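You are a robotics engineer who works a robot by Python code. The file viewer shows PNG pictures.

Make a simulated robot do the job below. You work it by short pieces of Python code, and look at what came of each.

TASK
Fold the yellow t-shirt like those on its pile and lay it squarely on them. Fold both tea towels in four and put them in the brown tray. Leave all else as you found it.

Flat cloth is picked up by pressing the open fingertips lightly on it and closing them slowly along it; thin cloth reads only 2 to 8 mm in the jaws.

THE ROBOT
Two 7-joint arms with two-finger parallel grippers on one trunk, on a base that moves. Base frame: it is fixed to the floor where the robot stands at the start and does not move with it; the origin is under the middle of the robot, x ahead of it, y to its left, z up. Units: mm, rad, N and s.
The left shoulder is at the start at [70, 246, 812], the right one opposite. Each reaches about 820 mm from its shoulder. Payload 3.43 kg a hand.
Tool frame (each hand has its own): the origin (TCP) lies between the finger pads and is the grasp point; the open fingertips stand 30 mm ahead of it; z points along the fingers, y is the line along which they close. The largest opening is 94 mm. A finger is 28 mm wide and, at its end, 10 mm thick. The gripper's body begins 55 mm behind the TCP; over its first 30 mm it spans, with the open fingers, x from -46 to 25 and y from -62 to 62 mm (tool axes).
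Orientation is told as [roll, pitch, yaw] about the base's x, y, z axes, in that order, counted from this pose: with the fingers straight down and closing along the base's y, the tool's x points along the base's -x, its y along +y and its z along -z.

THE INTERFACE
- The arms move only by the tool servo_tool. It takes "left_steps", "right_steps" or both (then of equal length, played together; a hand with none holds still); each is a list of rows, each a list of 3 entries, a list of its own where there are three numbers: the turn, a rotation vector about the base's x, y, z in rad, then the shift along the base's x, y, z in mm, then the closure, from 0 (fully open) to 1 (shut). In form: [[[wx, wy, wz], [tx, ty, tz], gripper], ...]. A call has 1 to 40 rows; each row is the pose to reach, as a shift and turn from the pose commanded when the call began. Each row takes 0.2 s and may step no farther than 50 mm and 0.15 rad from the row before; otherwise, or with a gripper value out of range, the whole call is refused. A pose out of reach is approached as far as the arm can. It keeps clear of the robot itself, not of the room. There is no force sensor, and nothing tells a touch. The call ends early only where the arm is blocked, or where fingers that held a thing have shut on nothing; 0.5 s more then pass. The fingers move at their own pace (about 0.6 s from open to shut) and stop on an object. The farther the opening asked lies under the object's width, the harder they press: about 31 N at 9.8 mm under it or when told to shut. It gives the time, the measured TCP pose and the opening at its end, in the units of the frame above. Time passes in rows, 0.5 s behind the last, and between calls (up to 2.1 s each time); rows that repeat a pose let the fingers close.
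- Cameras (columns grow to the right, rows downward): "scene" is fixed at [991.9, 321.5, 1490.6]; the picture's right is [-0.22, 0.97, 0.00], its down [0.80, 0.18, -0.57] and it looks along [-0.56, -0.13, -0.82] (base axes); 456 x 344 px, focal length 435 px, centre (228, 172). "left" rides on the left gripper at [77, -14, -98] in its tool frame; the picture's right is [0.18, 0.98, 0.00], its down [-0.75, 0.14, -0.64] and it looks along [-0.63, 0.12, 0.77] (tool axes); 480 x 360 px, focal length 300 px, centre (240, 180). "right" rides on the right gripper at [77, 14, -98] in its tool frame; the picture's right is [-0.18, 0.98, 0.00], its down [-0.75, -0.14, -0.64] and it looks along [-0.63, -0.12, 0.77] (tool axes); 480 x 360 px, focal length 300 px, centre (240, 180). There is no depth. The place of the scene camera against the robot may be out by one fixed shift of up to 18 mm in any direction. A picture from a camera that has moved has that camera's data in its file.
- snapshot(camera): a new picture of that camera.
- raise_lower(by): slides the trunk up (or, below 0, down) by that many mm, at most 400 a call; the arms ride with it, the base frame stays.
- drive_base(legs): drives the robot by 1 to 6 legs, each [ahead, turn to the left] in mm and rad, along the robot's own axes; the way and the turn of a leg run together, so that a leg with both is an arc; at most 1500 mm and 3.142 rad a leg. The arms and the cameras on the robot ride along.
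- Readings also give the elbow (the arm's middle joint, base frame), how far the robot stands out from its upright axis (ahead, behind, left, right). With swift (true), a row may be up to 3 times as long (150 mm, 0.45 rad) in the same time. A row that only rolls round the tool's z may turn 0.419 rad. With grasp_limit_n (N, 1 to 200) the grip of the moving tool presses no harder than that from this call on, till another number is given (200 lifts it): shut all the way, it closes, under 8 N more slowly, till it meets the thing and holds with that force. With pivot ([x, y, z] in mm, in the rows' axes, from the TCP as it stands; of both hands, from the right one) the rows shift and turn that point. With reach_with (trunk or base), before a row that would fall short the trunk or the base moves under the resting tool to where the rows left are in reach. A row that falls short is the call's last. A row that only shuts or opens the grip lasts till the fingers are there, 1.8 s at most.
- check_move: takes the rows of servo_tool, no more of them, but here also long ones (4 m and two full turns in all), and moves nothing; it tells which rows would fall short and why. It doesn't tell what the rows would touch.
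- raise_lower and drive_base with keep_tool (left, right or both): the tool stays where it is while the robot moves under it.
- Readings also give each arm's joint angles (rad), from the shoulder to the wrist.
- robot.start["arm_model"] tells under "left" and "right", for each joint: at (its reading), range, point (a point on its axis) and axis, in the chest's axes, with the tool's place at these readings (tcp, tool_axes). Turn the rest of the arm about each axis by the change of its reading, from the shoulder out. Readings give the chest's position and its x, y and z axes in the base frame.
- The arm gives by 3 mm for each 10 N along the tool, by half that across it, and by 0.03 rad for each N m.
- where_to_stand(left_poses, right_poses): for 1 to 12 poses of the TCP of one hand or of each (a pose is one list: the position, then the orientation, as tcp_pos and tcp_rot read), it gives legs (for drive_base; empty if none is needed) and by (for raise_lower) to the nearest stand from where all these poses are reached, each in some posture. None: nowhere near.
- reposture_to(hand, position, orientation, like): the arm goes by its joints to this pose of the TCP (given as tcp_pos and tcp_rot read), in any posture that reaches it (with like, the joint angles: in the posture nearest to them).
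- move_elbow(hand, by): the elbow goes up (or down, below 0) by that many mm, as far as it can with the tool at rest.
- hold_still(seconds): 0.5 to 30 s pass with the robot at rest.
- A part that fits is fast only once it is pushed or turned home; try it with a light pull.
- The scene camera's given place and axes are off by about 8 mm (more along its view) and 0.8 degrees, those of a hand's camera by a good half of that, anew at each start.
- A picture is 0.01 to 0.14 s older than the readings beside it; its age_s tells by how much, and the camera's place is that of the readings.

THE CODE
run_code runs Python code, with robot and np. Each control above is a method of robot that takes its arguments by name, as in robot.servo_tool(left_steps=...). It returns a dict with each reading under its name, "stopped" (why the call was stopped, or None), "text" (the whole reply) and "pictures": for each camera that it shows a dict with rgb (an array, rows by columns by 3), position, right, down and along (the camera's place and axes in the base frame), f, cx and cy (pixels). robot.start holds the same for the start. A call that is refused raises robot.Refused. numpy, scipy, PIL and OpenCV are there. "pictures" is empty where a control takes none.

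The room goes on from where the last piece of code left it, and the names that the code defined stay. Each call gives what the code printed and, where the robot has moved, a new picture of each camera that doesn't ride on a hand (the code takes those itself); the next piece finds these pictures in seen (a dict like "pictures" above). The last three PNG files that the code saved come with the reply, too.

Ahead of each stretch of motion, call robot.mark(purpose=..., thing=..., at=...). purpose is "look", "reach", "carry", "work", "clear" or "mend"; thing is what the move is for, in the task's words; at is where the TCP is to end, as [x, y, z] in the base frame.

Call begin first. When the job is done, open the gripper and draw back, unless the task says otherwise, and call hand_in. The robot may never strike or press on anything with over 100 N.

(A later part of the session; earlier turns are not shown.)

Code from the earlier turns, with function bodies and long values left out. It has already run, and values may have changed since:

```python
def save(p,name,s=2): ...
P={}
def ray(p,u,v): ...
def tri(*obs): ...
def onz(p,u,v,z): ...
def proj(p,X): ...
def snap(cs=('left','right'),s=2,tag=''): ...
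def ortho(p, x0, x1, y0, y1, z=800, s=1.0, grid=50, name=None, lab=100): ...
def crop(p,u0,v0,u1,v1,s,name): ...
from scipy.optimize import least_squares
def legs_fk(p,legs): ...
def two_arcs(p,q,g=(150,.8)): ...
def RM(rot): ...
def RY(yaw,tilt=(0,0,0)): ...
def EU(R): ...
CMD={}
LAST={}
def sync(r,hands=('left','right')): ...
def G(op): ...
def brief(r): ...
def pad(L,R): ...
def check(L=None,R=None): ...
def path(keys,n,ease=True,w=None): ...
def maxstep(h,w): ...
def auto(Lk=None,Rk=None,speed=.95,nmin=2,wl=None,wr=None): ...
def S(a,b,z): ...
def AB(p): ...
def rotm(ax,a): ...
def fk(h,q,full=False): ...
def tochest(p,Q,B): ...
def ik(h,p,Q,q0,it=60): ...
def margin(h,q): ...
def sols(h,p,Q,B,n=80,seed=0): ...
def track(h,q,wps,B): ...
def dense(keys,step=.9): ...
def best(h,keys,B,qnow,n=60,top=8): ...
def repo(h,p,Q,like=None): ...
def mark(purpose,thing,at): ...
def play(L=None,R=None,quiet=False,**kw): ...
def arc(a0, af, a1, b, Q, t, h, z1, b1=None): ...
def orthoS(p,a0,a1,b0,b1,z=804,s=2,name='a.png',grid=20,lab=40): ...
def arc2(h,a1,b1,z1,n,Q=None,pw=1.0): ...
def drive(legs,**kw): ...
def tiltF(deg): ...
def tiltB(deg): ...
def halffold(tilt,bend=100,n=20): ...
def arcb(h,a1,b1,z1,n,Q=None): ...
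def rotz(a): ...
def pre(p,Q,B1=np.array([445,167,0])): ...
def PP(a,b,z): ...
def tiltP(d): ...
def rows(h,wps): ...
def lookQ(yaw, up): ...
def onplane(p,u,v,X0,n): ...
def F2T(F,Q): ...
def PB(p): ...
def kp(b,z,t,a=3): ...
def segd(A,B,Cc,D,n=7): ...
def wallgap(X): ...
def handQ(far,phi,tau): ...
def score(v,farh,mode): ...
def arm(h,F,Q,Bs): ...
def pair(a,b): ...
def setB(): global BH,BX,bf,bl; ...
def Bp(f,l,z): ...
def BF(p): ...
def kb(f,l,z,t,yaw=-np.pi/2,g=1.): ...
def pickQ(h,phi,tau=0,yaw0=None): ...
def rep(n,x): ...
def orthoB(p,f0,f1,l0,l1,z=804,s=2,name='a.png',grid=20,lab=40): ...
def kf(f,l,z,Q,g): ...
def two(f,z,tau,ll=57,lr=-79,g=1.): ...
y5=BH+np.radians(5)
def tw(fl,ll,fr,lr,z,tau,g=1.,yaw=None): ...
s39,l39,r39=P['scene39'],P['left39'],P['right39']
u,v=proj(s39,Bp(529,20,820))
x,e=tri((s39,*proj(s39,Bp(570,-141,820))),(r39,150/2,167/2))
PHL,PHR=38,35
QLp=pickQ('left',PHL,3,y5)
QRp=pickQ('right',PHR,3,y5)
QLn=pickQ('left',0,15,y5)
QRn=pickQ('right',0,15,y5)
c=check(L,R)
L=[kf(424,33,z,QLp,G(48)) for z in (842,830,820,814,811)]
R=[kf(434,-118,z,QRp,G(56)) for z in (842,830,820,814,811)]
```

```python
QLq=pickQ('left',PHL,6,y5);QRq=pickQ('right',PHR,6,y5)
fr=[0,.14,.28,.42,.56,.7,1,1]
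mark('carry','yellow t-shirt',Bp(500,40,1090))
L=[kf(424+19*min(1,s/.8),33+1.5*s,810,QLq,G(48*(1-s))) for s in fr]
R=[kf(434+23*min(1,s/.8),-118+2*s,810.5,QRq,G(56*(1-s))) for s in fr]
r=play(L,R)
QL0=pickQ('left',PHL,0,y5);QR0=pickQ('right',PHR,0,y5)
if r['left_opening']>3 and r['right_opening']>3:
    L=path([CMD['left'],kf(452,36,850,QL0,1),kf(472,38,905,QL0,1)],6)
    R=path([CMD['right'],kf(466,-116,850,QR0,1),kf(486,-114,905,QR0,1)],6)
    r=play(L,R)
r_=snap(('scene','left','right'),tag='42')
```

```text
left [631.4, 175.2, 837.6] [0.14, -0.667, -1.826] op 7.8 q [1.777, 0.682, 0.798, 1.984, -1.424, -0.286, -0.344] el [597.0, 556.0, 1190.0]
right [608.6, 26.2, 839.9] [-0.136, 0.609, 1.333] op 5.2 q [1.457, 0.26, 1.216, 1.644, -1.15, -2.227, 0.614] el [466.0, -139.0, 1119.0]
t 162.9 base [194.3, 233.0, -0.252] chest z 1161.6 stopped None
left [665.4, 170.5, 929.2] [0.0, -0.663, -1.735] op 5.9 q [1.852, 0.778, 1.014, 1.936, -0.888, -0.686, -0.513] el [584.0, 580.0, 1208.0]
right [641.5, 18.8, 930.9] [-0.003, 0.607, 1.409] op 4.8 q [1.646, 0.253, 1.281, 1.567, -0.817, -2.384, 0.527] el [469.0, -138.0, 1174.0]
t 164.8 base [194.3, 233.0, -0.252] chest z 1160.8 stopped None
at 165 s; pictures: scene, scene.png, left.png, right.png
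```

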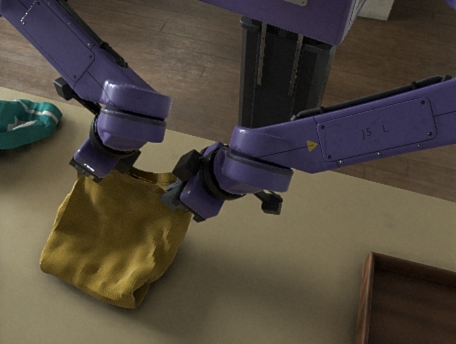

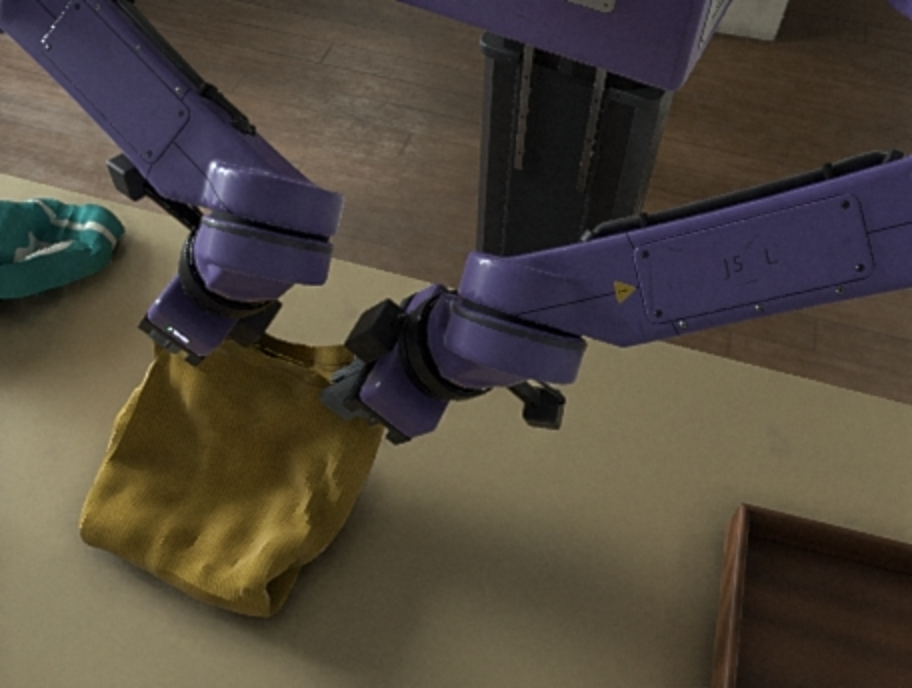

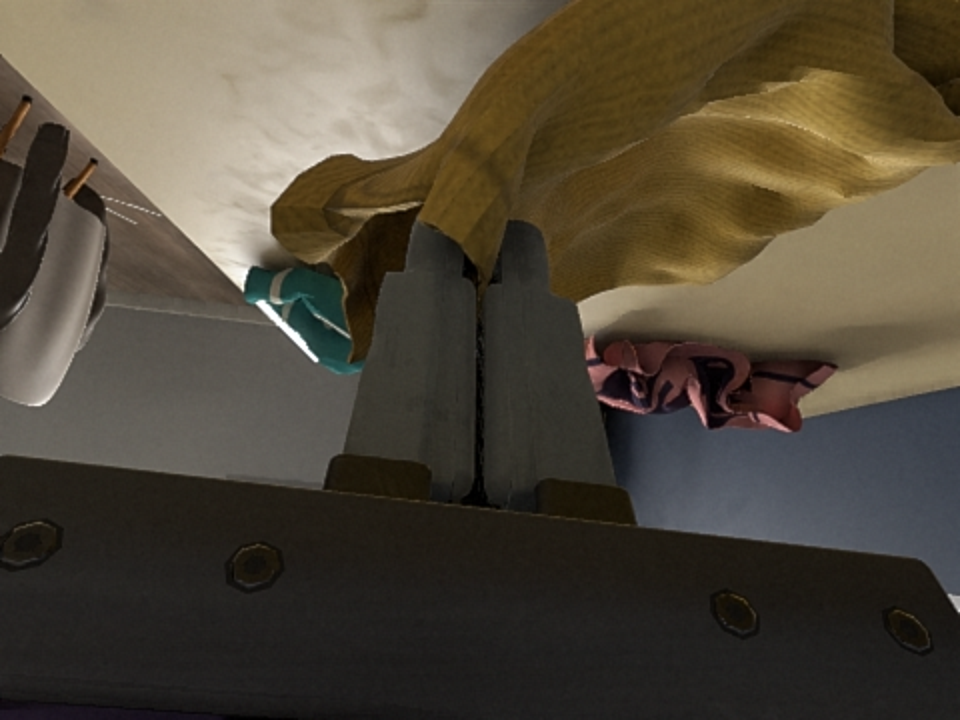

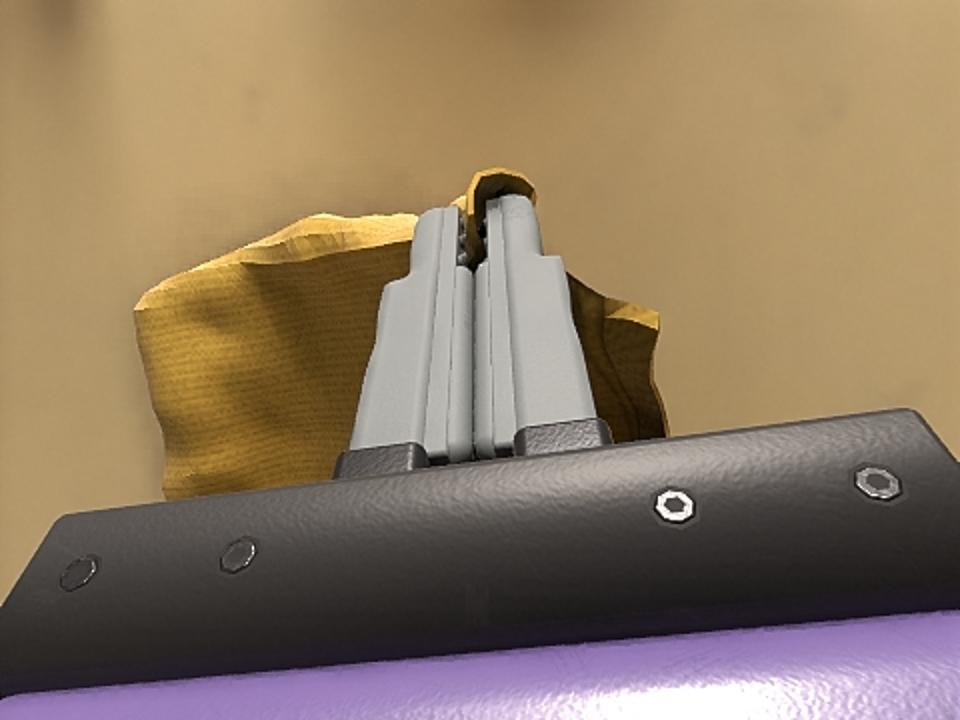

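```python
s42,l42,r42=P['scene42'],P['left42'],P['right42']
x,e=tri((l42,350/2,364/2),(r42,660/2,312/2));rep('neckR',x);print(e)
for z in (805,850,880,900): rep('neckR z',onz(r42,330,156,z)); rep('neckL z',onz(l42,137,102,z))
crop(s42,70,140,220,230,7,'c.png')
```

```text
neckR [601.  25. 908.] [ 441.7 -101.4]
[0.2, 0.2]
neckR z [583.  32. 805.] [422.5 -98.4]
neckL z [524. -36. 805.] [ 382.3 -178.9]
neckR z [591.  29. 850.] [430.8 -99.7]
neckL z [567.  60. 850.] [400.1 -75.3]
neckR z [596.  27. 880.] [ 436.3 -100.5]
neckL z [596. 124. 880.] [411.9  -6.2]
neckR z [599.  25. 900.] [ 440.  -101.1]
neckL z [615. 167. 900.] [419.8  39.8]
at 165 s; pictures: c.png
```

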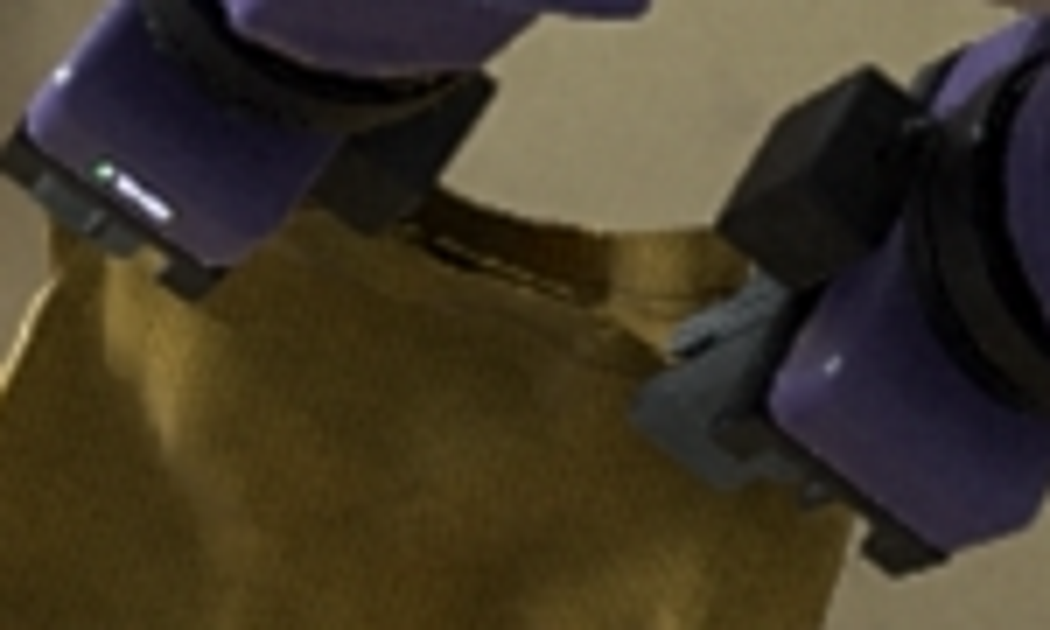

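```python
QLd=pickQ('left',PHL,14,y5);QRd=pickQ('right',PHR,14,y5)
L=path([CMD['left'],kf(452,36,862,pickQ('left',PHL,6,y5),1),kf(436,34,826,QLd,1)],6)
R=path([CMD['right'],kf(466,-116,862,pickQ('right',PHR,6,y5),1),kf(451,-117,826,QRd,1)],6)
L+=[kf(435,34,826,QLd,G(20)),kf(428,34,827,QLd,G(34)),kf(415,33,830,QLd,G(44)),kf(410,33,850,QLd,G(50))]
R+=[kf(450,-117,826,QRd,G(20)),kf(443,-117,827,QRd,G(34)),kf(430,-118,830,QRd,G(44)),kf(425,-118,850,QRd,G(50))]
QLr=pickQ('left',PHL,-4,BH);QRr=pickQ('right',PHR,-4,BH)
L+=path([L[-1],kf(440,33,890,QL0,G(56)),kf(520,34,895,QLr,G(58))],6)
R+=path([R[-1],kf(450,-118,890,QR0,G(56)),kf(520,-116,895,QRr,G(58))],6)
c=check(L,R)
if 'short' not in c['text']:
    mark('mend','yellow t-shirt (take it by the fold instead)',Bp(620,40,835))
    r=play(L,R)
    r=drive([[95,.085]]);setB()
    r_=snap(('scene','left','right'),tag='43')
    orthoB(P['scene43'],260,620,-220,100,z=820,s=2.5,name='a.png');
for n,(u,v) in dict(box=(750,38),box2=(720,25),wheel=(560,15),leg=(60,35)).items(): print(n,onz(P['scene'],u/2,v/2,0).round())
```

```text
every row is in reach
left [714.6, 153.9, 918.2] [-0.086, -0.663, -1.768] op 56.7 q [1.714, 0.648, 1.121, 1.607, -0.59, -0.913, -0.75] el [602.0, 542.0, 1184.0]
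right [677.5, 7.8, 919.9] [0.089, 0.611, 1.372] op 59.0 q [1.583, 0.164, 1.297, 1.281, -0.773, -2.424, 0.428] el [479.0, -113.0, 1157.0]
t 169.0 base [194.3, 233.0, -0.252] chest z 1161.8 stopped None
left [810.9, 175.1, 919.7] [-0.082, -0.663, -1.689] op 56.7 q [1.716, 0.648, 1.119, 1.611, -0.592, -0.911, -0.749] el [670.0, 553.0, 1185.0]
right [786.1, 26.8, 921.0] [0.086, 0.611, 1.449] op 59.0 q [1.585, 0.164, 1.297, 1.281, -0.773, -2.423, 0.428] el [599.0, -110.0, 1158.0]
t 170.8 base [287.9, 212.4, -0.176] chest z 1161.9 stopped None
box [-1224.   651.     0.]
box2 [-1266.   566.     0.]
wheel [-1211.   119.     0.]
leg [ -806. -1226.     0.]
at 171 s; pictures: scene, left.png, right.png, a.png
```

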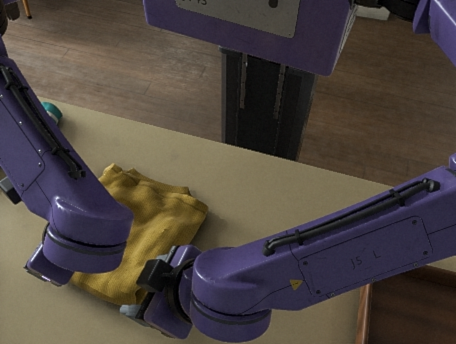

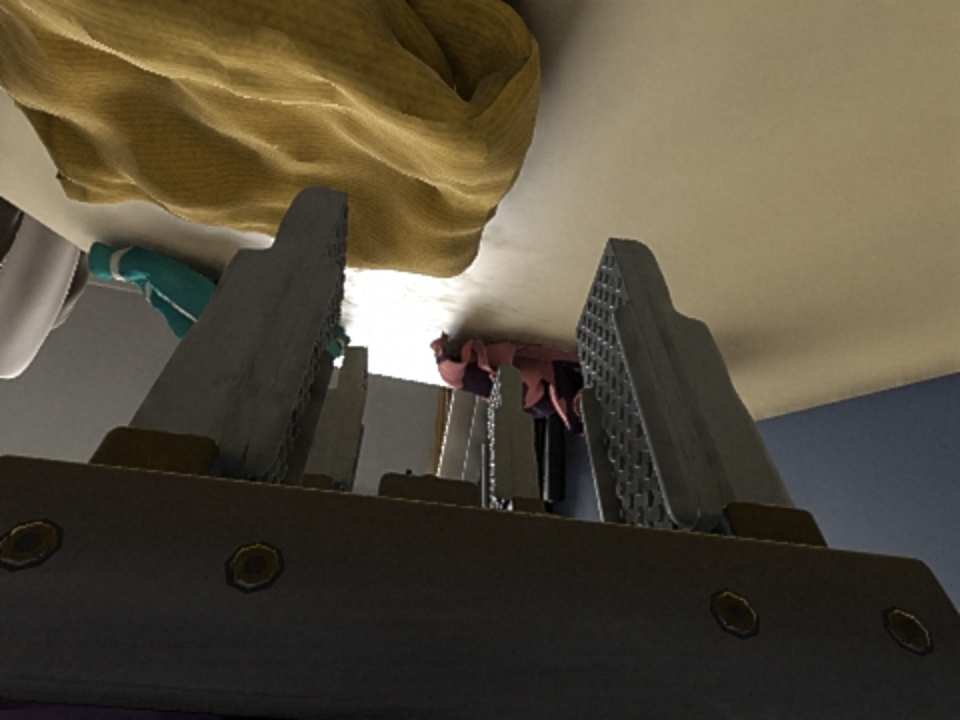

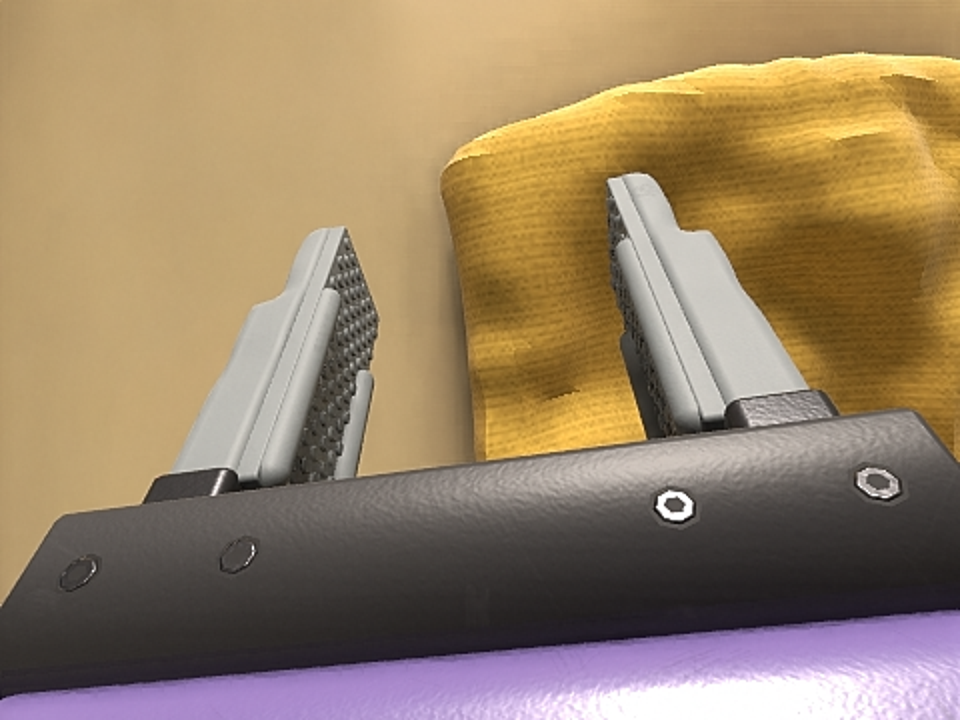

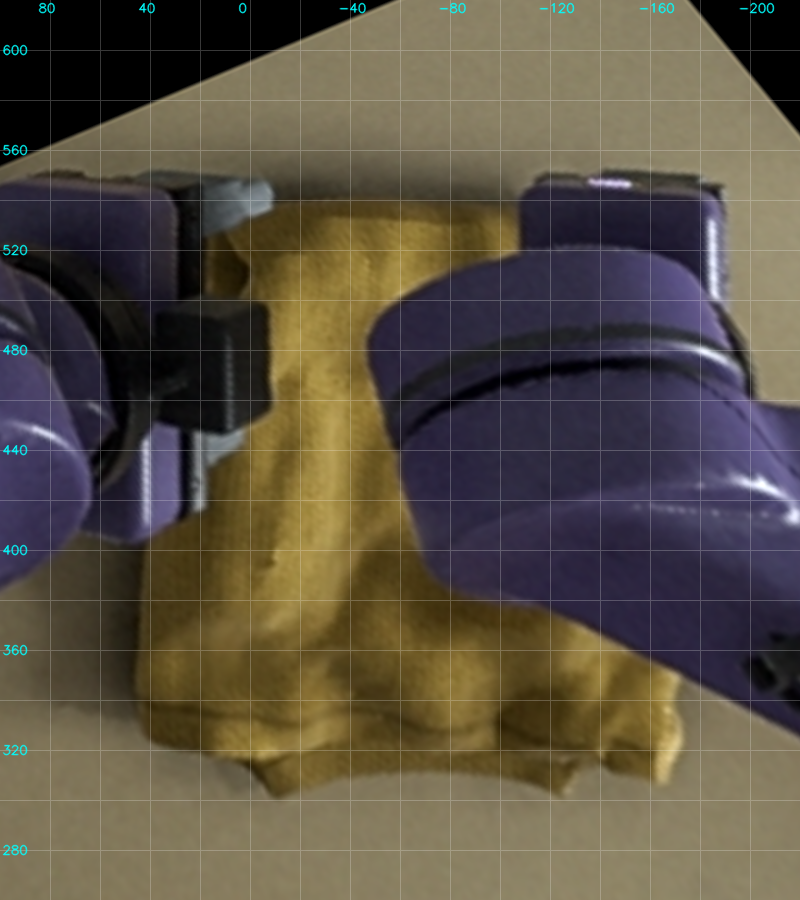

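```python
s43,l43,r43=P['scene43'],P['left43'],P['right43']
for z in (812,822,832):
    rep('Lend',onz(l43,538/2,55/2,z));rep('Lnose',onz(l43,520/2,170/2,z));rep('Rend',onz(r43,446/2,165/2,z));rep('Rnose',onz(r43,460/2,280/2,z));rep('Rnose2',onz(r43,476/2,455/2,z))
x,e=tri((l43,465/2,272/2),(r43,446/2,165/2));rep('R',x);print(e)
x,e=tri((l43,538/2,50/2),(s39,*proj(s39,onz(s39,25+548/5,150+790/5,812))));rep('L',x);print(e)
```

```text
Lend [810. 134. 812.] [527.3  10.8]
Lnose [807.  65. 812.] [536.4 -57.4]
Rend [782. -38. 812.] [ 529.6 -163.3]
Rnose [791.   5. 812.] [ 530.9 -119.4]
Rnose2 [807.  72. 812.] [535.1 -50.5]
Lend [811. 146. 822.] [526.   22.6]
Lnose [808.  82. 822.] [534.4 -40.7]
Rend [782. -36. 822.] [ 529.1 -160.8]
Rnose [791.   5. 822.] [ 530.3 -118.8]
Rnose2 [806.  70. 822.] [534.3 -52.8]
Lend [811. 157. 832.] [524.6  34.4]
Lnose [809.  99. 832.] [532.4 -24. ]
Rend [782. -33. 832.] [ 528.5 -158.3]
Rnose [790.   6. 832.] [ 529.7 -118.2]
Rnose2 [805.  68. 832.] [533.5 -55.2]
R [781. -35. 824.] [ 528.2 -160.3]
[0.8, 0.8]
L [810. 128. 805.] [528.8   5.5]
[1.3, 1.3]
at 171 s; pictures: none, as the robot has not moved
```

```python
QLr=pickQ('left',PHL,-5);QRr=pickQ('right',PHR,-5)
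mark('reach','yellow t-shirt (both ends of the fold)',kf(512,-6,811,QLr,0)[0])
L=path([CMD['left'],kf(514,-6,850,QLr,G(58)),kf(513,-6,811.5,QLr,G(58))],9,w=[1,1.2])
R=path([CMD['right'],kf(514,-146,850,QRr,G(58)),kf(513,-146,811.5,QRr,G(58))],9,w=[1,1.2])
r=play(L,R);print(L[-1][0],R[-1][0])
r_=snap(tag='44')
```

```text
left [798.3, 137.0, 837.2] [-0.113, -0.665, -1.672] op 56.7 q [1.541, 0.483, 1.096, 1.459, -0.627, -0.777, -0.841] el [684.0, 508.0, 1141.0]
right [774.6, -1.8, 838.7] [0.112, 0.611, 1.463] op 59.0 q [1.403, 0.218, 1.299, 1.255, -1.028, -2.278, 0.309] el [590.0, -124.0, 1107.0]
t 172.9 base [287.9, 212.4, -0.176] chest z 1162.9 stopped None
[798.04429651 137.39427761 835.05036404] [773.85484231  -1.78181696 835.9810477 ]
at 174 s; pictures: scene, left.png, right.png
```

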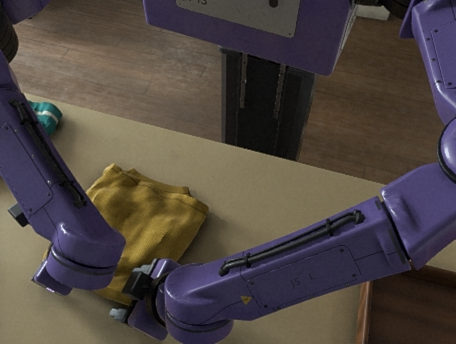

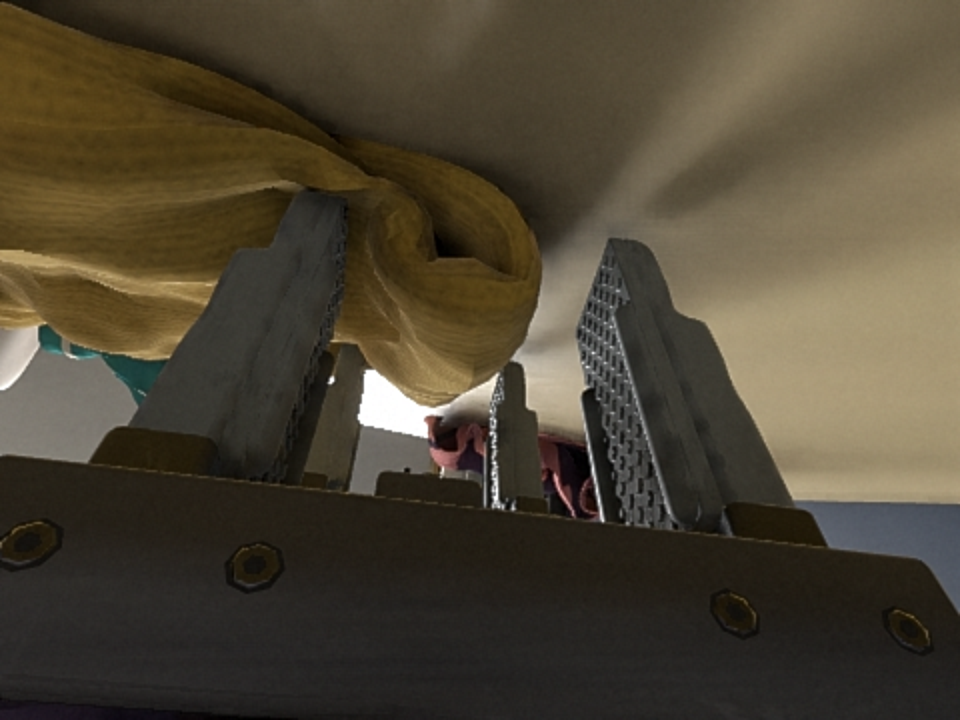

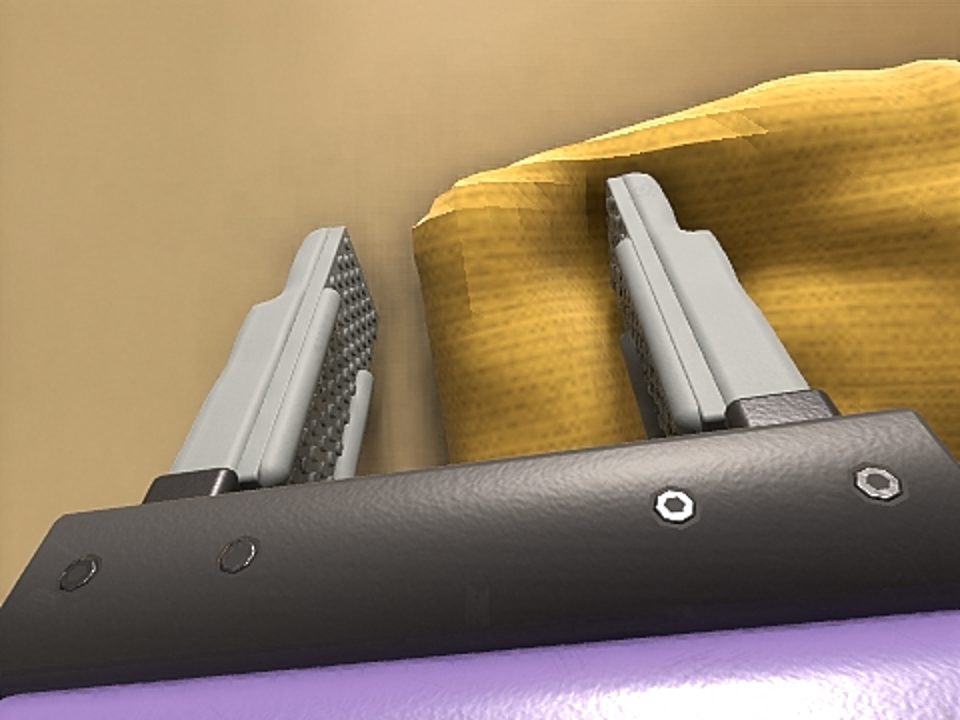

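```python
fr=[.1,.2,.32,.44,.56,.7,1,1]
mark('carry','yellow t-shirt (to its pile)',PP(-60,-120,865))
L=[kf(513-23*min(1,s/.8),-6,811,QLr,G(58*(1-s))) for s in fr]
R=[kf(513-23*min(1,s/.8),-146,811.5,QRr,G(58*(1-s))) for s in fr]
r=play(L,R)
def pairpose(f,l,z,ang,tau,sep=143):
    # ang: turn of the pair from side-by-side (0) to near/far (pi/2), robot frame
    y=BH+ang;lv=np.array([-np.sin(y),np.cos(y),0]);M=Bp(f,l,z)
    Ql=pickQ('left',PHL,tau,y);Qr=pickQ('right',PHR,tau,y)
    return (F2T(M+lv*sep/2,Ql),Ql,1.),(F2T(M-lv*sep/2,Qr),Qr,1.)
ks=[pairpose(480,-76,860,0,0,141),pairpose(450,-76,960,0,0),pairpose(430,-70,1070,0.05,0),pairpose(480,-30,1130,.7,8),pairpose(565,40,1140,np.pi/2-.16,20)]
L=path([CMD['left']]+[k[0] for k in ks],26,w=[1.6,2.5,2.6,4.5,5]);R=path([CMD['right']]+[k[1] for k in ks],26,w=[1.6,2.5,2.6,4.5,5])
print(maxstep('left',L),maxstep('right',R));c=check(L,R)
print([round(np.linalg.norm((a[0]+30*a[1][:,2])-(b[0]+30*b[1][:,2]))) for a,b in zip(L,R)])
r_=snap(tag='45')
```

```text
left [777.6, 141.5, 838.2] [-0.11, -0.665, -1.669] op 7.3 q [1.585, 0.52, 1.051, 1.571, -0.674, -0.702, -0.805] el [682.0, 518.0, 1150.0]
right [754.0, 3.4, 840.6] [0.101, 0.613, 1.461] op 8.4 q [1.424, 0.258, 1.279, 1.377, -0.997, -2.29, 0.396] el [587.0, -135.0, 1111.0]
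t 176.3 base [288.0, 212.4, -0.176] chest z 1161.1 stopped None
0.7503617023896145 0.750361702389613
every row is in reach
[140, 140, 141, 141, 142, 142, 143, 143, 143, 143, 143, 142, 140, 139, 139, 141, 143, 144, 144, 144, 143, 143, 142, 142, 142, 143]
at 176 s; pictures: scene, left.png, right.png
```

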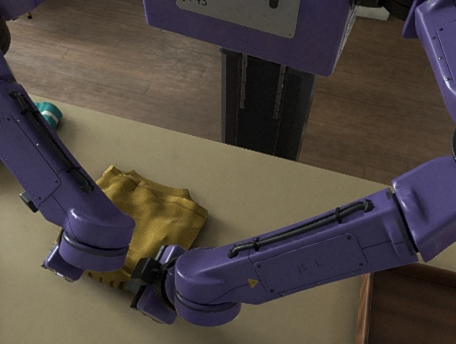

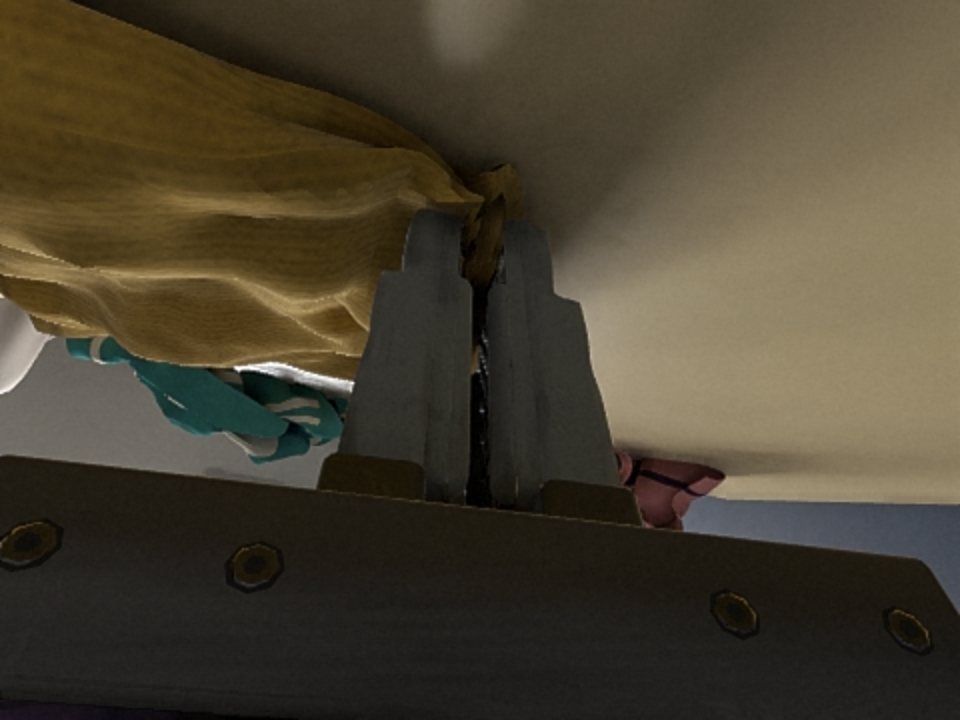

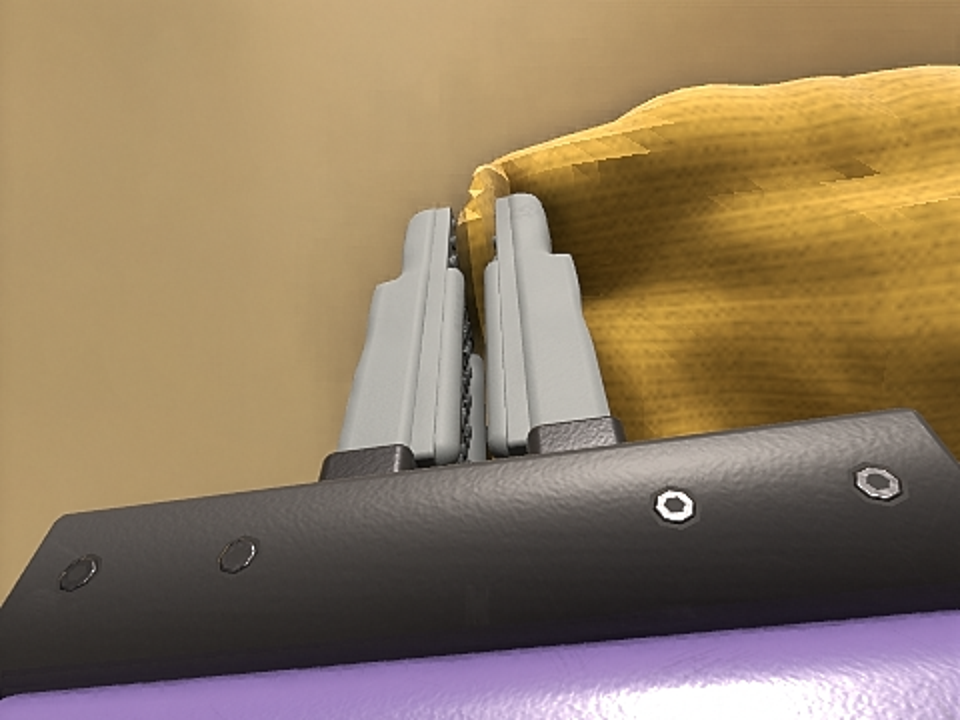

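```python
r=play(L[:13],R[:13])
r_=snap(('scene',),tag='46');crop(P['scene46'],0,90,220,300,4,'c.png')
if r['left_opening']>4 and r['right_opening']>4:
    r=play(L[13:],R[13:])
r_=snap(('left','right'),tag='47')
```

```text
left [710.7, 166.6, 1120.0] [0.052, -0.653, -1.525] op 7.1 q [2.449, 0.754, 1.007, 2.14, -0.667, -0.822, -0.042] el [588.0, 594.0, 1327.0]
right [708.3, 25.0, 1121.3] [-0.049, 0.6, 1.62] op 8.0 q [2.203, 0.374, 1.267, 1.822, -0.393, -2.45, 0.421] el [530.0, -159.0, 1320.0]
t 179.4 base [287.9, 212.4, -0.176] chest z 1161.4 stopped None
left [765.0, 177.9, 1161.7] [0.431, -0.62, -0.593] op 6.9 q [2.749, 0.227, 0.935, 2.0, -0.96, -1.304, 1.567] el [533.0, 464.0, 1422.0]
right [902.0, 129.9, 1162.4] [-0.412, 0.569, 2.576] op 7.8 q [1.525, 0.202, 2.054, 1.421, -1.607, -1.89, -1.206] el [596.0, -123.0, 1164.0]
t 183.5 base [287.9, 212.4, -0.176] chest z 1163.1 stopped None
at 185 s; pictures: scene, c.png, left.png, right.png
```

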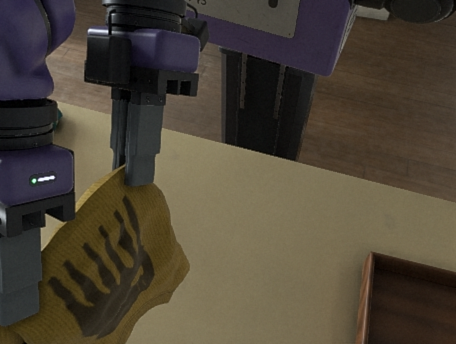

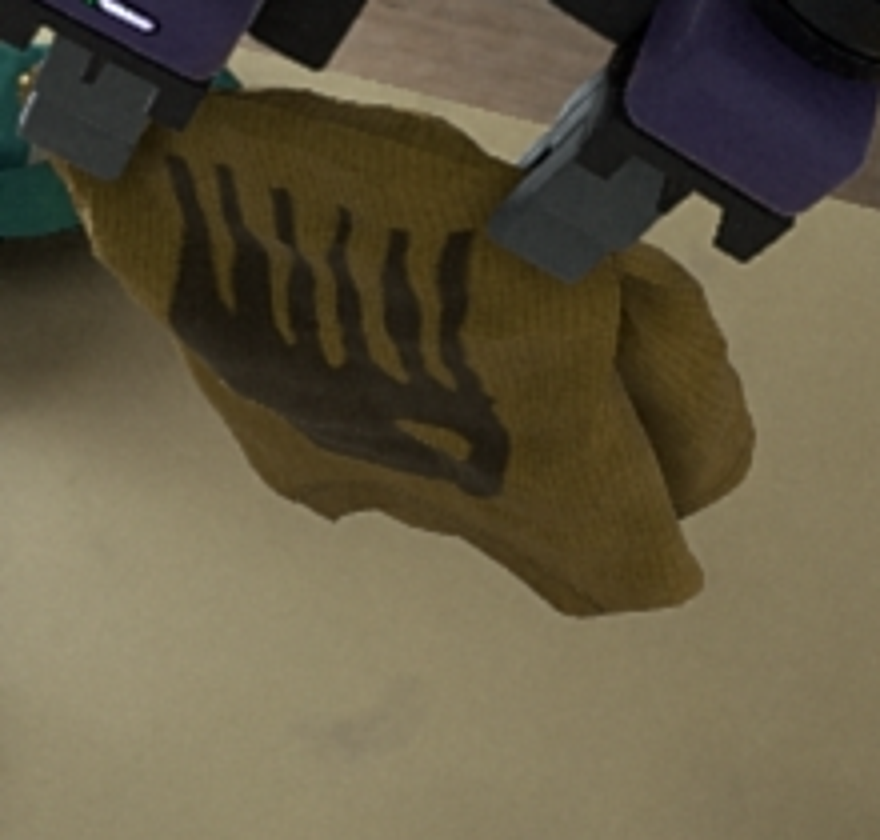

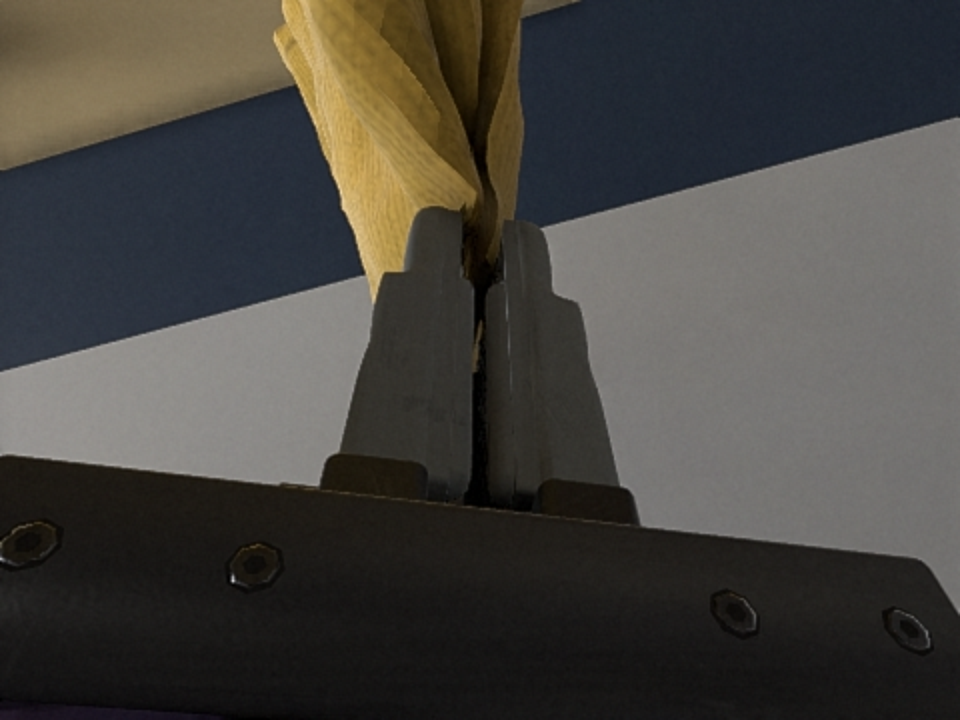

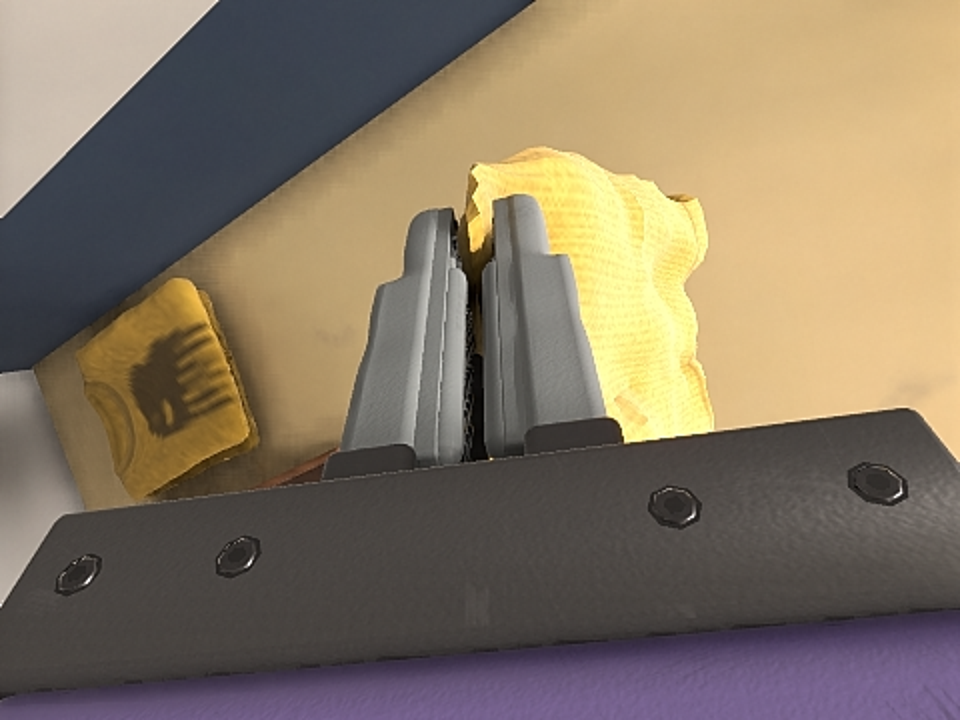

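```python
FL=L[12][0]+30*L[12][1][:,2];FR=R[12][0]+30*R[12][1][:,2];print(FL,FR)
d=FL-FR;d/=np.linalg.norm(d);n=np.array([d[1],-d[0],0]);print(n)
s46=P['scene46']
for off in (0,15,30):
  for nm,u,v in [('neckR',335,518),('neckL',578,616),('shL',703,590),('shR',282,492),('stripe1',175,156),('stripe6',468,232),('spot',440,442),('nose',300,92)]:
    x=onplane(s46,u/4,90+v/4,(FL+FR)/2+off*n,n);print(off,nm,round((x-(FL+FR)/2)@d),round(x[2]-FL[2]),end=' | ')
  print()
r47=P['right47']
ortho(r47,930,1200,540,860,z=835,s=2.8,name='a.png',grid=20,lab=40);
```

```text
[ 711.96750796  148.58938072 1096.74049698] [ 709.47367137    8.28991617 1096.75461537]
[ 0.99984206 -0.01777229  0.        ]
0 neckR -63 -231 | 0 neckL 35 -272 | 0 shL 95 -219 | 0 shR -82 -217 | 0 stripe1 -47 -1 | 0 stripe6 44 -10 | 0 spot 3 -145 | 0 nose 6 41 | 
15 neckR -46 -197 | 15 neckL 46 -236 | 15 shL 104 -186 | 15 shR -64 -184 | 15 stripe1 -31 20 | 15 stripe6 55 12 | 15 spot 16 -116 | 15 nose 19 60 | 
30 neckR -29 -163 | 30 neckL 58 -200 | 30 shL 112 -152 | 30 shR -46 -151 | 30 stripe1 -15 42 | 30 stripe6 66 34 | 30 spot 30 -86 | 30 nose 32 79 |
at 185 s; pictures: a.png
```

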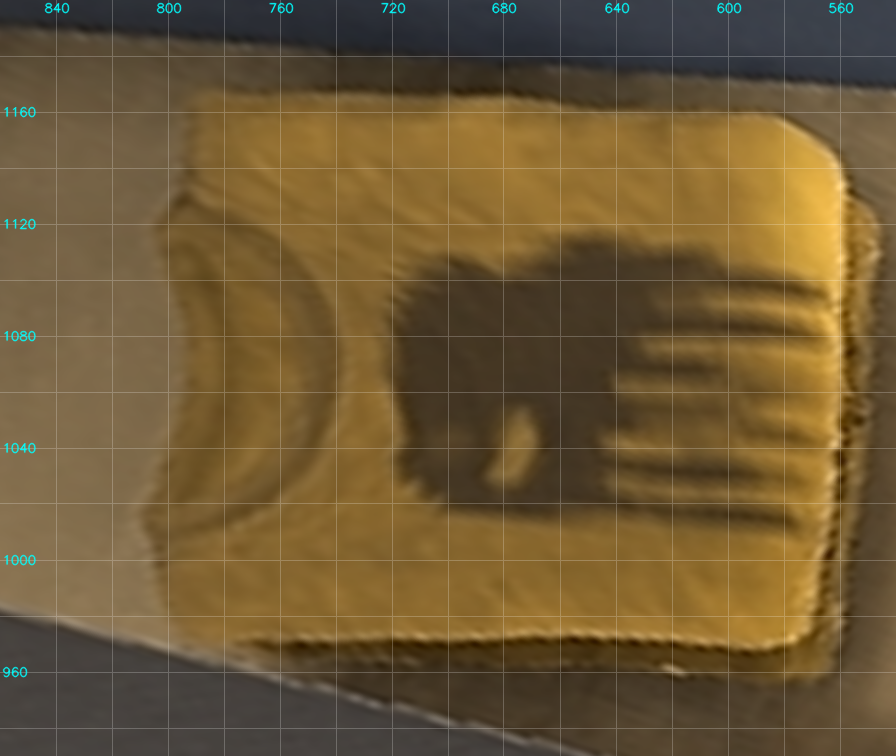

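```python
def sample(p,legs,n=12):
    out=[]
    for s,t in legs:
        for k in np.linspace(0,1,n+1)[1:]: out.append(legs_fk(p,[[s*k,t*k]]))
        p=out[-1]
    return out
def colgap(q):
    return min(-(0.998*(c[0]-437)-0.0675*c[1]) for c in [q[:2]+rotz(q[2])[:2,:2]@np.array(c) for c in [(-90,130),(-90,-130),(-270,130),(-270,-130)]])
def planlegs(p,q,g,lim=1.0):
    def f(v):
        legs=v.reshape(-1,2);e=legs_fk(p,legs)-q;hs=p[2]+np.cumsum(legs[:,1])
        return np.r_[e[:2],e[2]*500,legs[:,0]*.01,legs[:,1]*3,np.maximum(np.abs(hs)-lim,0)*200]
    v=least_squares(f,np.array(g,float).ravel()).x
    return v.reshape(-1,2)
p=np.array(LAST['robot x, y, heading']);q=np.array([440,497,.13])
legs=planlegs(p,q,[[-200,-.7],[-200,1.1],[450,-.1]],.85);print(legs.round(2),legs_fk(p,legs))
pts={k:np.r_[BF(LAST[k]),LAST[k][2]] for k in('left_elbow','right_elbow','left_tcp_pos','right_tcp_pos')};print(pts)
for b in sample(p,legs,4):
    W={k:np.r_[b[:2]+rotz(b[2])[:2,:2]@v[:2],v[2]] for k,v in pts.items()}
    print(b.round(2),'col',round(colgap(b)),{k[:7]:(W[k][:2].round().tolist(),round(float(wallgap(W[k])))) for k in ('left_elbow','right_tcp_pos')})
print(score([475,500,.13,1165,35,38,45,60],'right','fold'),score([475,500,.13,1200,35,38,45,60],'right','fold'),score([470,480,.15,1165,35,38,45,60],'right','fold'))
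```

```text
[[-3.5900e+02  1.9000e-01]
 [ 2.5733e+02  8.4000e-01]
 [ 3.2725e+02 -7.2000e-01]] [4.40026295e+02 4.96879713e+02 1.30104429e-01]
{'left_elbow': array([ 197.8,  288.7, 1422. ]), 'right_elbow': array([ 360.8, -278.8, 1164. ]), 'left_tcp_pos': array([ 475.5,   46.7, 1161.7]), 'right_tcp_pos': array([ 618.8,   22.9, 1162.4])}
[ 1.9920e+02  2.2601e+02 -1.3000e-01] col 335 {'left_el': ([432.0, 487.0], 510), 'right_t': ([816.0, 169.0], 338)}
[ 1.0995e+02  2.3540e+02 -8.0000e-02] col 431 {'left_el': ([330.0, 507.0], 496), 'right_t': ([729.0, 208.0], 428)}
[ 2.0350e+01  2.4055e+02 -3.0000e-02] col 518 {'left_el': ([228.0, 522.0], 488), 'right_t': ([640.0, 243.0], 519)}
[-6.9380e+01  2.4145e+02  1.0000e-02] col 601 {'left_el': ([124.0, 533.0], 485), 'right_t': ([549.0, 273.0], 611)}
[-5.6200e+00  2.4903e+02  2.2000e-01] col 508 {'left_el': ([123.0, 574.0], 444), 'right_t': ([593.0, 408.0], 577)}
[ 55.18 269.69   0.43] col 416 {'left_el': ([114.0, 615.0], 404), 'right_t': ([608.0, 550.0], 435)}
[110.37 302.52   0.64] col 330 {'left_el': ([96.0, 652.0], 368), 'right_t': ([593.0, 691.0], 295)}
[157.53 346.1    0.85] col 254 {'left_el': ([71.0, 685.0], 336), 'right_t': ([548.0, 826.0], 163)}
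[216.73 402.41   0.67] col 226 {'left_el': ([192.0, 752.0], 262), 'right_t': ([687.0, 805.0], 175)}
[285.05 447.2    0.49] col 189 {'left_el': ([324.0, 795.0], 210), 'right_t': ([820.0, 759.0], 212)}
[3.6030e+02 4.7904e+02 3.1000e-01] col 145 {'left_el': ([461.0, 814.0], 181), 'right_t': ([943.0, 690.0], 247)}
[4.4003e+02 4.9688e+02 1.3000e-01] col 93 {'left_el': ([599.0, 809.0], 177), 'right_t': ([1051.0, 600.0], 133)}
6.932131860728674 7.436630569326894 -15.141832646405959
at 185 s; pictures: none, as the robot has not moved
```

```python
q=np.array([480,520,.12]);legs=planlegs(p,q,[[-359,.19],[257,.84],[360,-.72]],.85);print(legs.round(2),score([480,520,.12,1165,35,38,45,60],'right','fold'))
print(min(colgap(b) for b in sample(p,legs)),min(min(wallgap(np.r_[b[:2]+rotz(b[2])[:2,:2]@v[:2],v[2]]) for v in pts.values()) for b in sample(p,legs)))
mark('carry','yellow t-shirt (to its pile)',PP(-60,-120,865))
r=drive(legs);setB()
r_=snap(('left','right'),tag='48')
ortho(P['right48'],930,1230,500,860,z=835,s=2.5,name='a.png',grid=20,lab=40);
```

```text
[[-144.04    1.03]
 [ 453.81    0.  ]
 [  26.38   -0.73]] 13.674582596209575
-34.540495741646694 -18.582180633079613
left [682.8, 859.5, 1161.6] [0.431, -0.618, 0.454] op 6.7 q [2.749, 0.225, 0.934, 1.997, -0.956, -1.302, 1.564] el [319.0, 800.0, 1422.0]
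right [792.4, 953.8, 1162.4] [-0.419, 0.573, -2.66] op 7.6 q [1.527, 0.209, 2.049, 1.429, -1.611, -1.878, -1.21] el [859.0, 561.0, 1164.0]
t 195.1 base [417.4, 468.4, 0.878] chest z 1163.1 stopped stopped in leg 2: the robot was blocked (the scanner: something stands in the base's way); the commanded pose is now the measured one
at 195 s; pictures: scene, left.png, right.png, a.png
```

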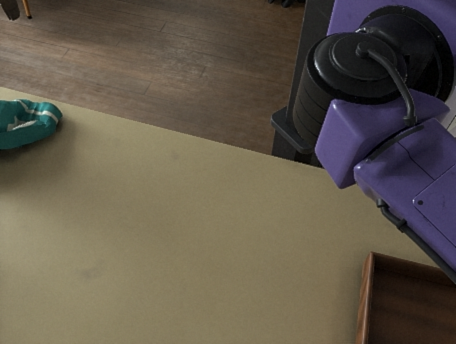

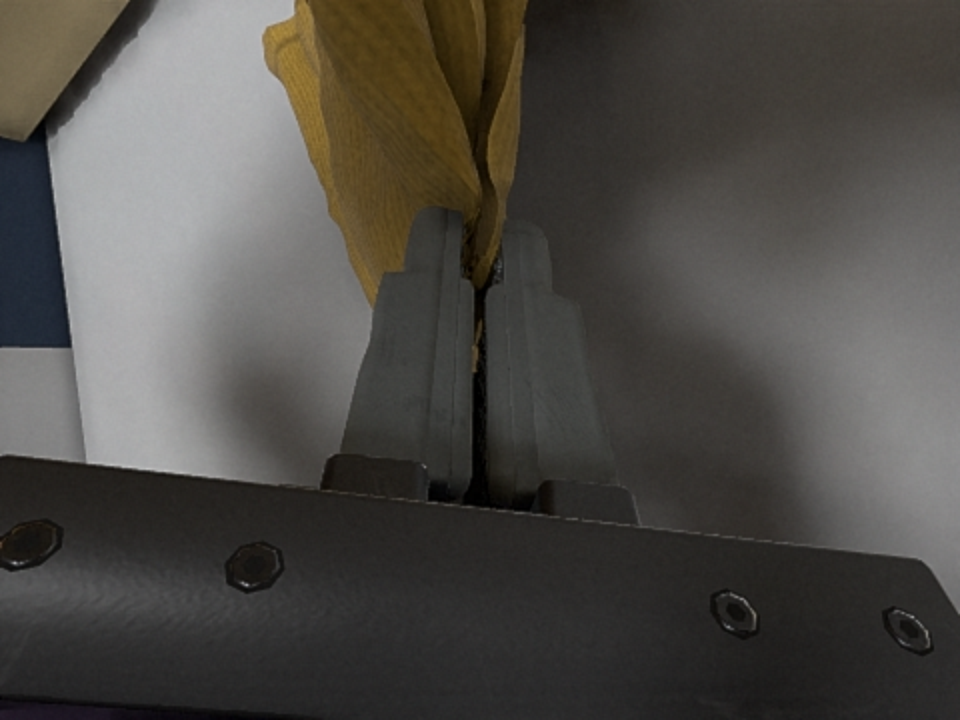

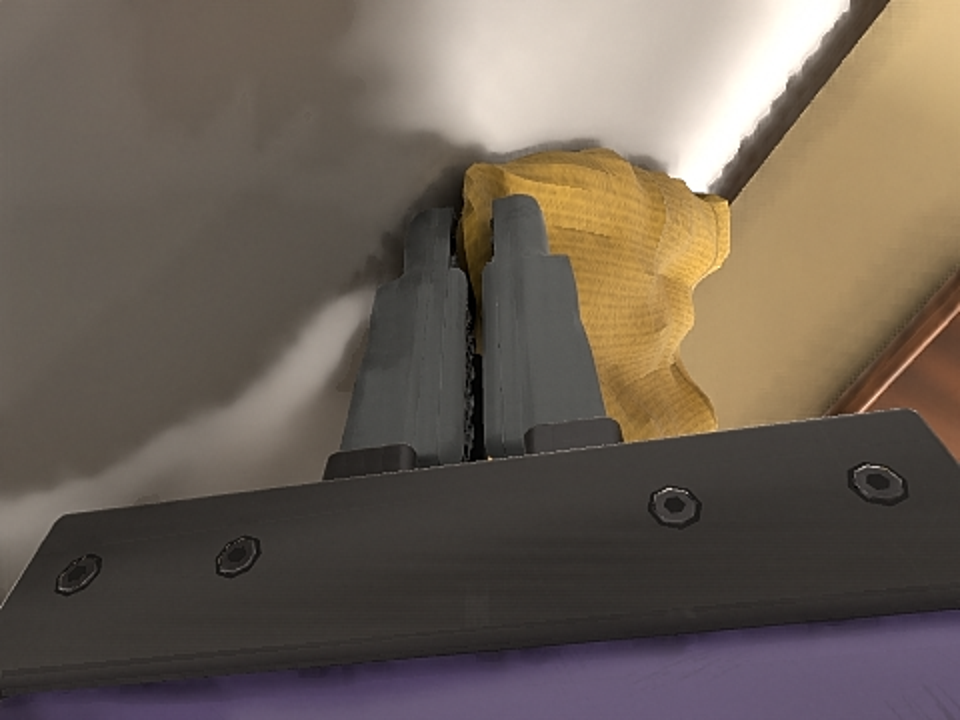

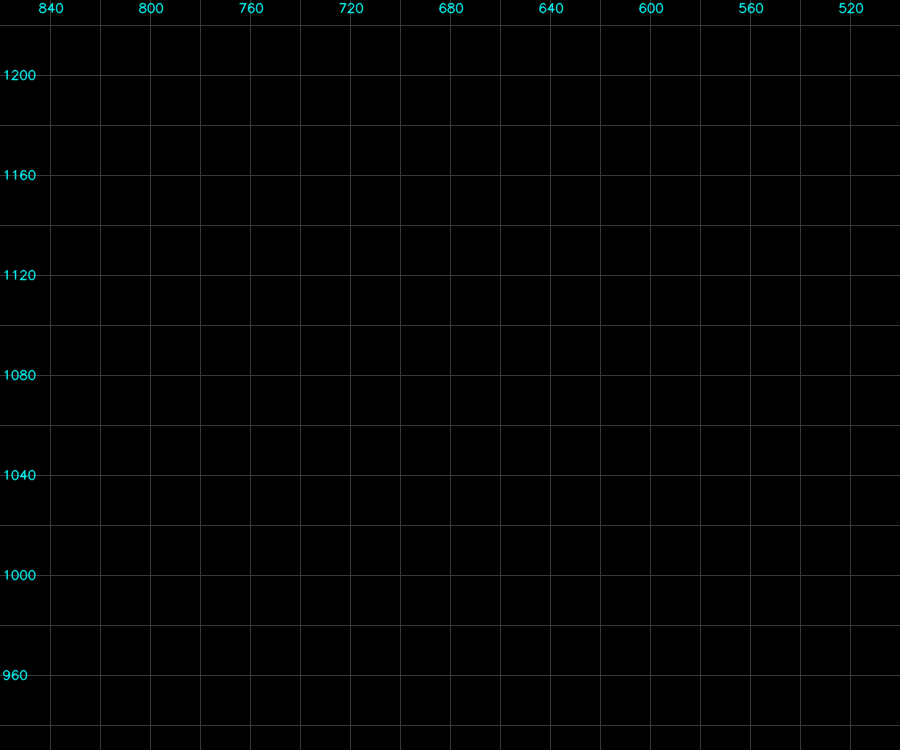

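```python
p=np.array(LAST['robot x, y, heading']);print(p,colgap(p))
FRt=np.array(LAST['right_tcp_pos'])+30*RM(LAST['right_tcp_rot'])[:,2];print(FRt,wallgap(FRt))
pts={k:np.r_[BF(LAST[k]),LAST[k][2]] for k in('left_elbow','right_elbow','left_tcp_pos','right_tcp_pos')}
for legs in ([[0,-.25],[72,-.48]],[[0,-.2],[70,-.5]],[[0,-.2],[75,-.55]],[[0,-.15],[70,-.55]],[[0,-.2],[85,-.62]]):
    q=legs_fk(p,legs);ss=sample(p,legs,6)
    print(legs,q.round(2),'col',[round(colgap(b)) for b in ss[5:]],'score',[round(score([q[0],q[1],q[2],1163,35,38,t0,58],'right','fold')) for t0 in (40,45,52)])
```

```text
[417.4   468.4     0.878] -1.564082044638397
[ 799.9143239   971.4991101  1139.37226806] 1.2289001005842972
[[0, -0.25], [72, -0.48]] [4.8341e+02 4.9538e+02 1.5000e-01] col [37, 40, 43, 45, 46, 47, 47] score [0, 14, 17]
[[0, -0.2], [70, -0.5]] [4.8042e+02 4.9715e+02 1.8000e-01] col [29, 33, 37, 40, 43, 45, 46] score [14, 16, 16]
[[0, -0.2], [75, -0.55]] [4.8553e+02 4.9744e+02 1.3000e-01] col [29, 34, 38, 42, 45, 47, 48] score [-8, 10, 16]
[[0, -0.15], [70, -0.55]] [4.7955e+02 4.9865e+02 1.8000e-01] col [21, 27, 32, 37, 41, 44, 47] score [14, 16, 17]
[[0, -0.2], [85, -0.62]] [4.9544e+02 4.9849e+02 6.0000e-02] col [29, 34, 39, 43, 46, 47, 48] score [-40, -22, -1]
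at 195 s; pictures: none, as the robot has not moved
```

```python
legs=[[0,-.2],[70,-.5]]
ss=sample(p,legs);g1=[colgap(b) for b in ss];assert g1[0]>colgap(p) and min(g1[11:])>25
mark('mend','yellow t-shirt (to its pile)',PP(-60,-120,865))
r=drive(legs);setB()
r_=snap(('left','right'),tag='49')
ortho(P['right49'],930,1230,500,860,z=835,s=2.5,name='a.png',grid=20,lab=40);
print(colgap(np.array(LAST['robot x, y, heading'])))
```

```text
left [938.5, 617.7, 1161.0] [0.433, -0.618, -0.26] op 6.7 q [2.751, 0.227, 0.93, 2.0, -0.962, -1.297, 1.559] el [623.0, 810.0, 1422.0]
right [1082.6, 617.0, 1161.9] [-0.419, 0.572, 2.908] op 7.6 q [1.531, 0.211, 2.042, 1.431, -1.609, -1.874, -1.203] el [877.0, 275.0, 1165.0]
t 198.2 base [473.9, 497.4, 0.163] chest z 1163.0 stopped None
54.679094284737175
at 199 s; pictures: scene, left.png, right.png, a.png
```

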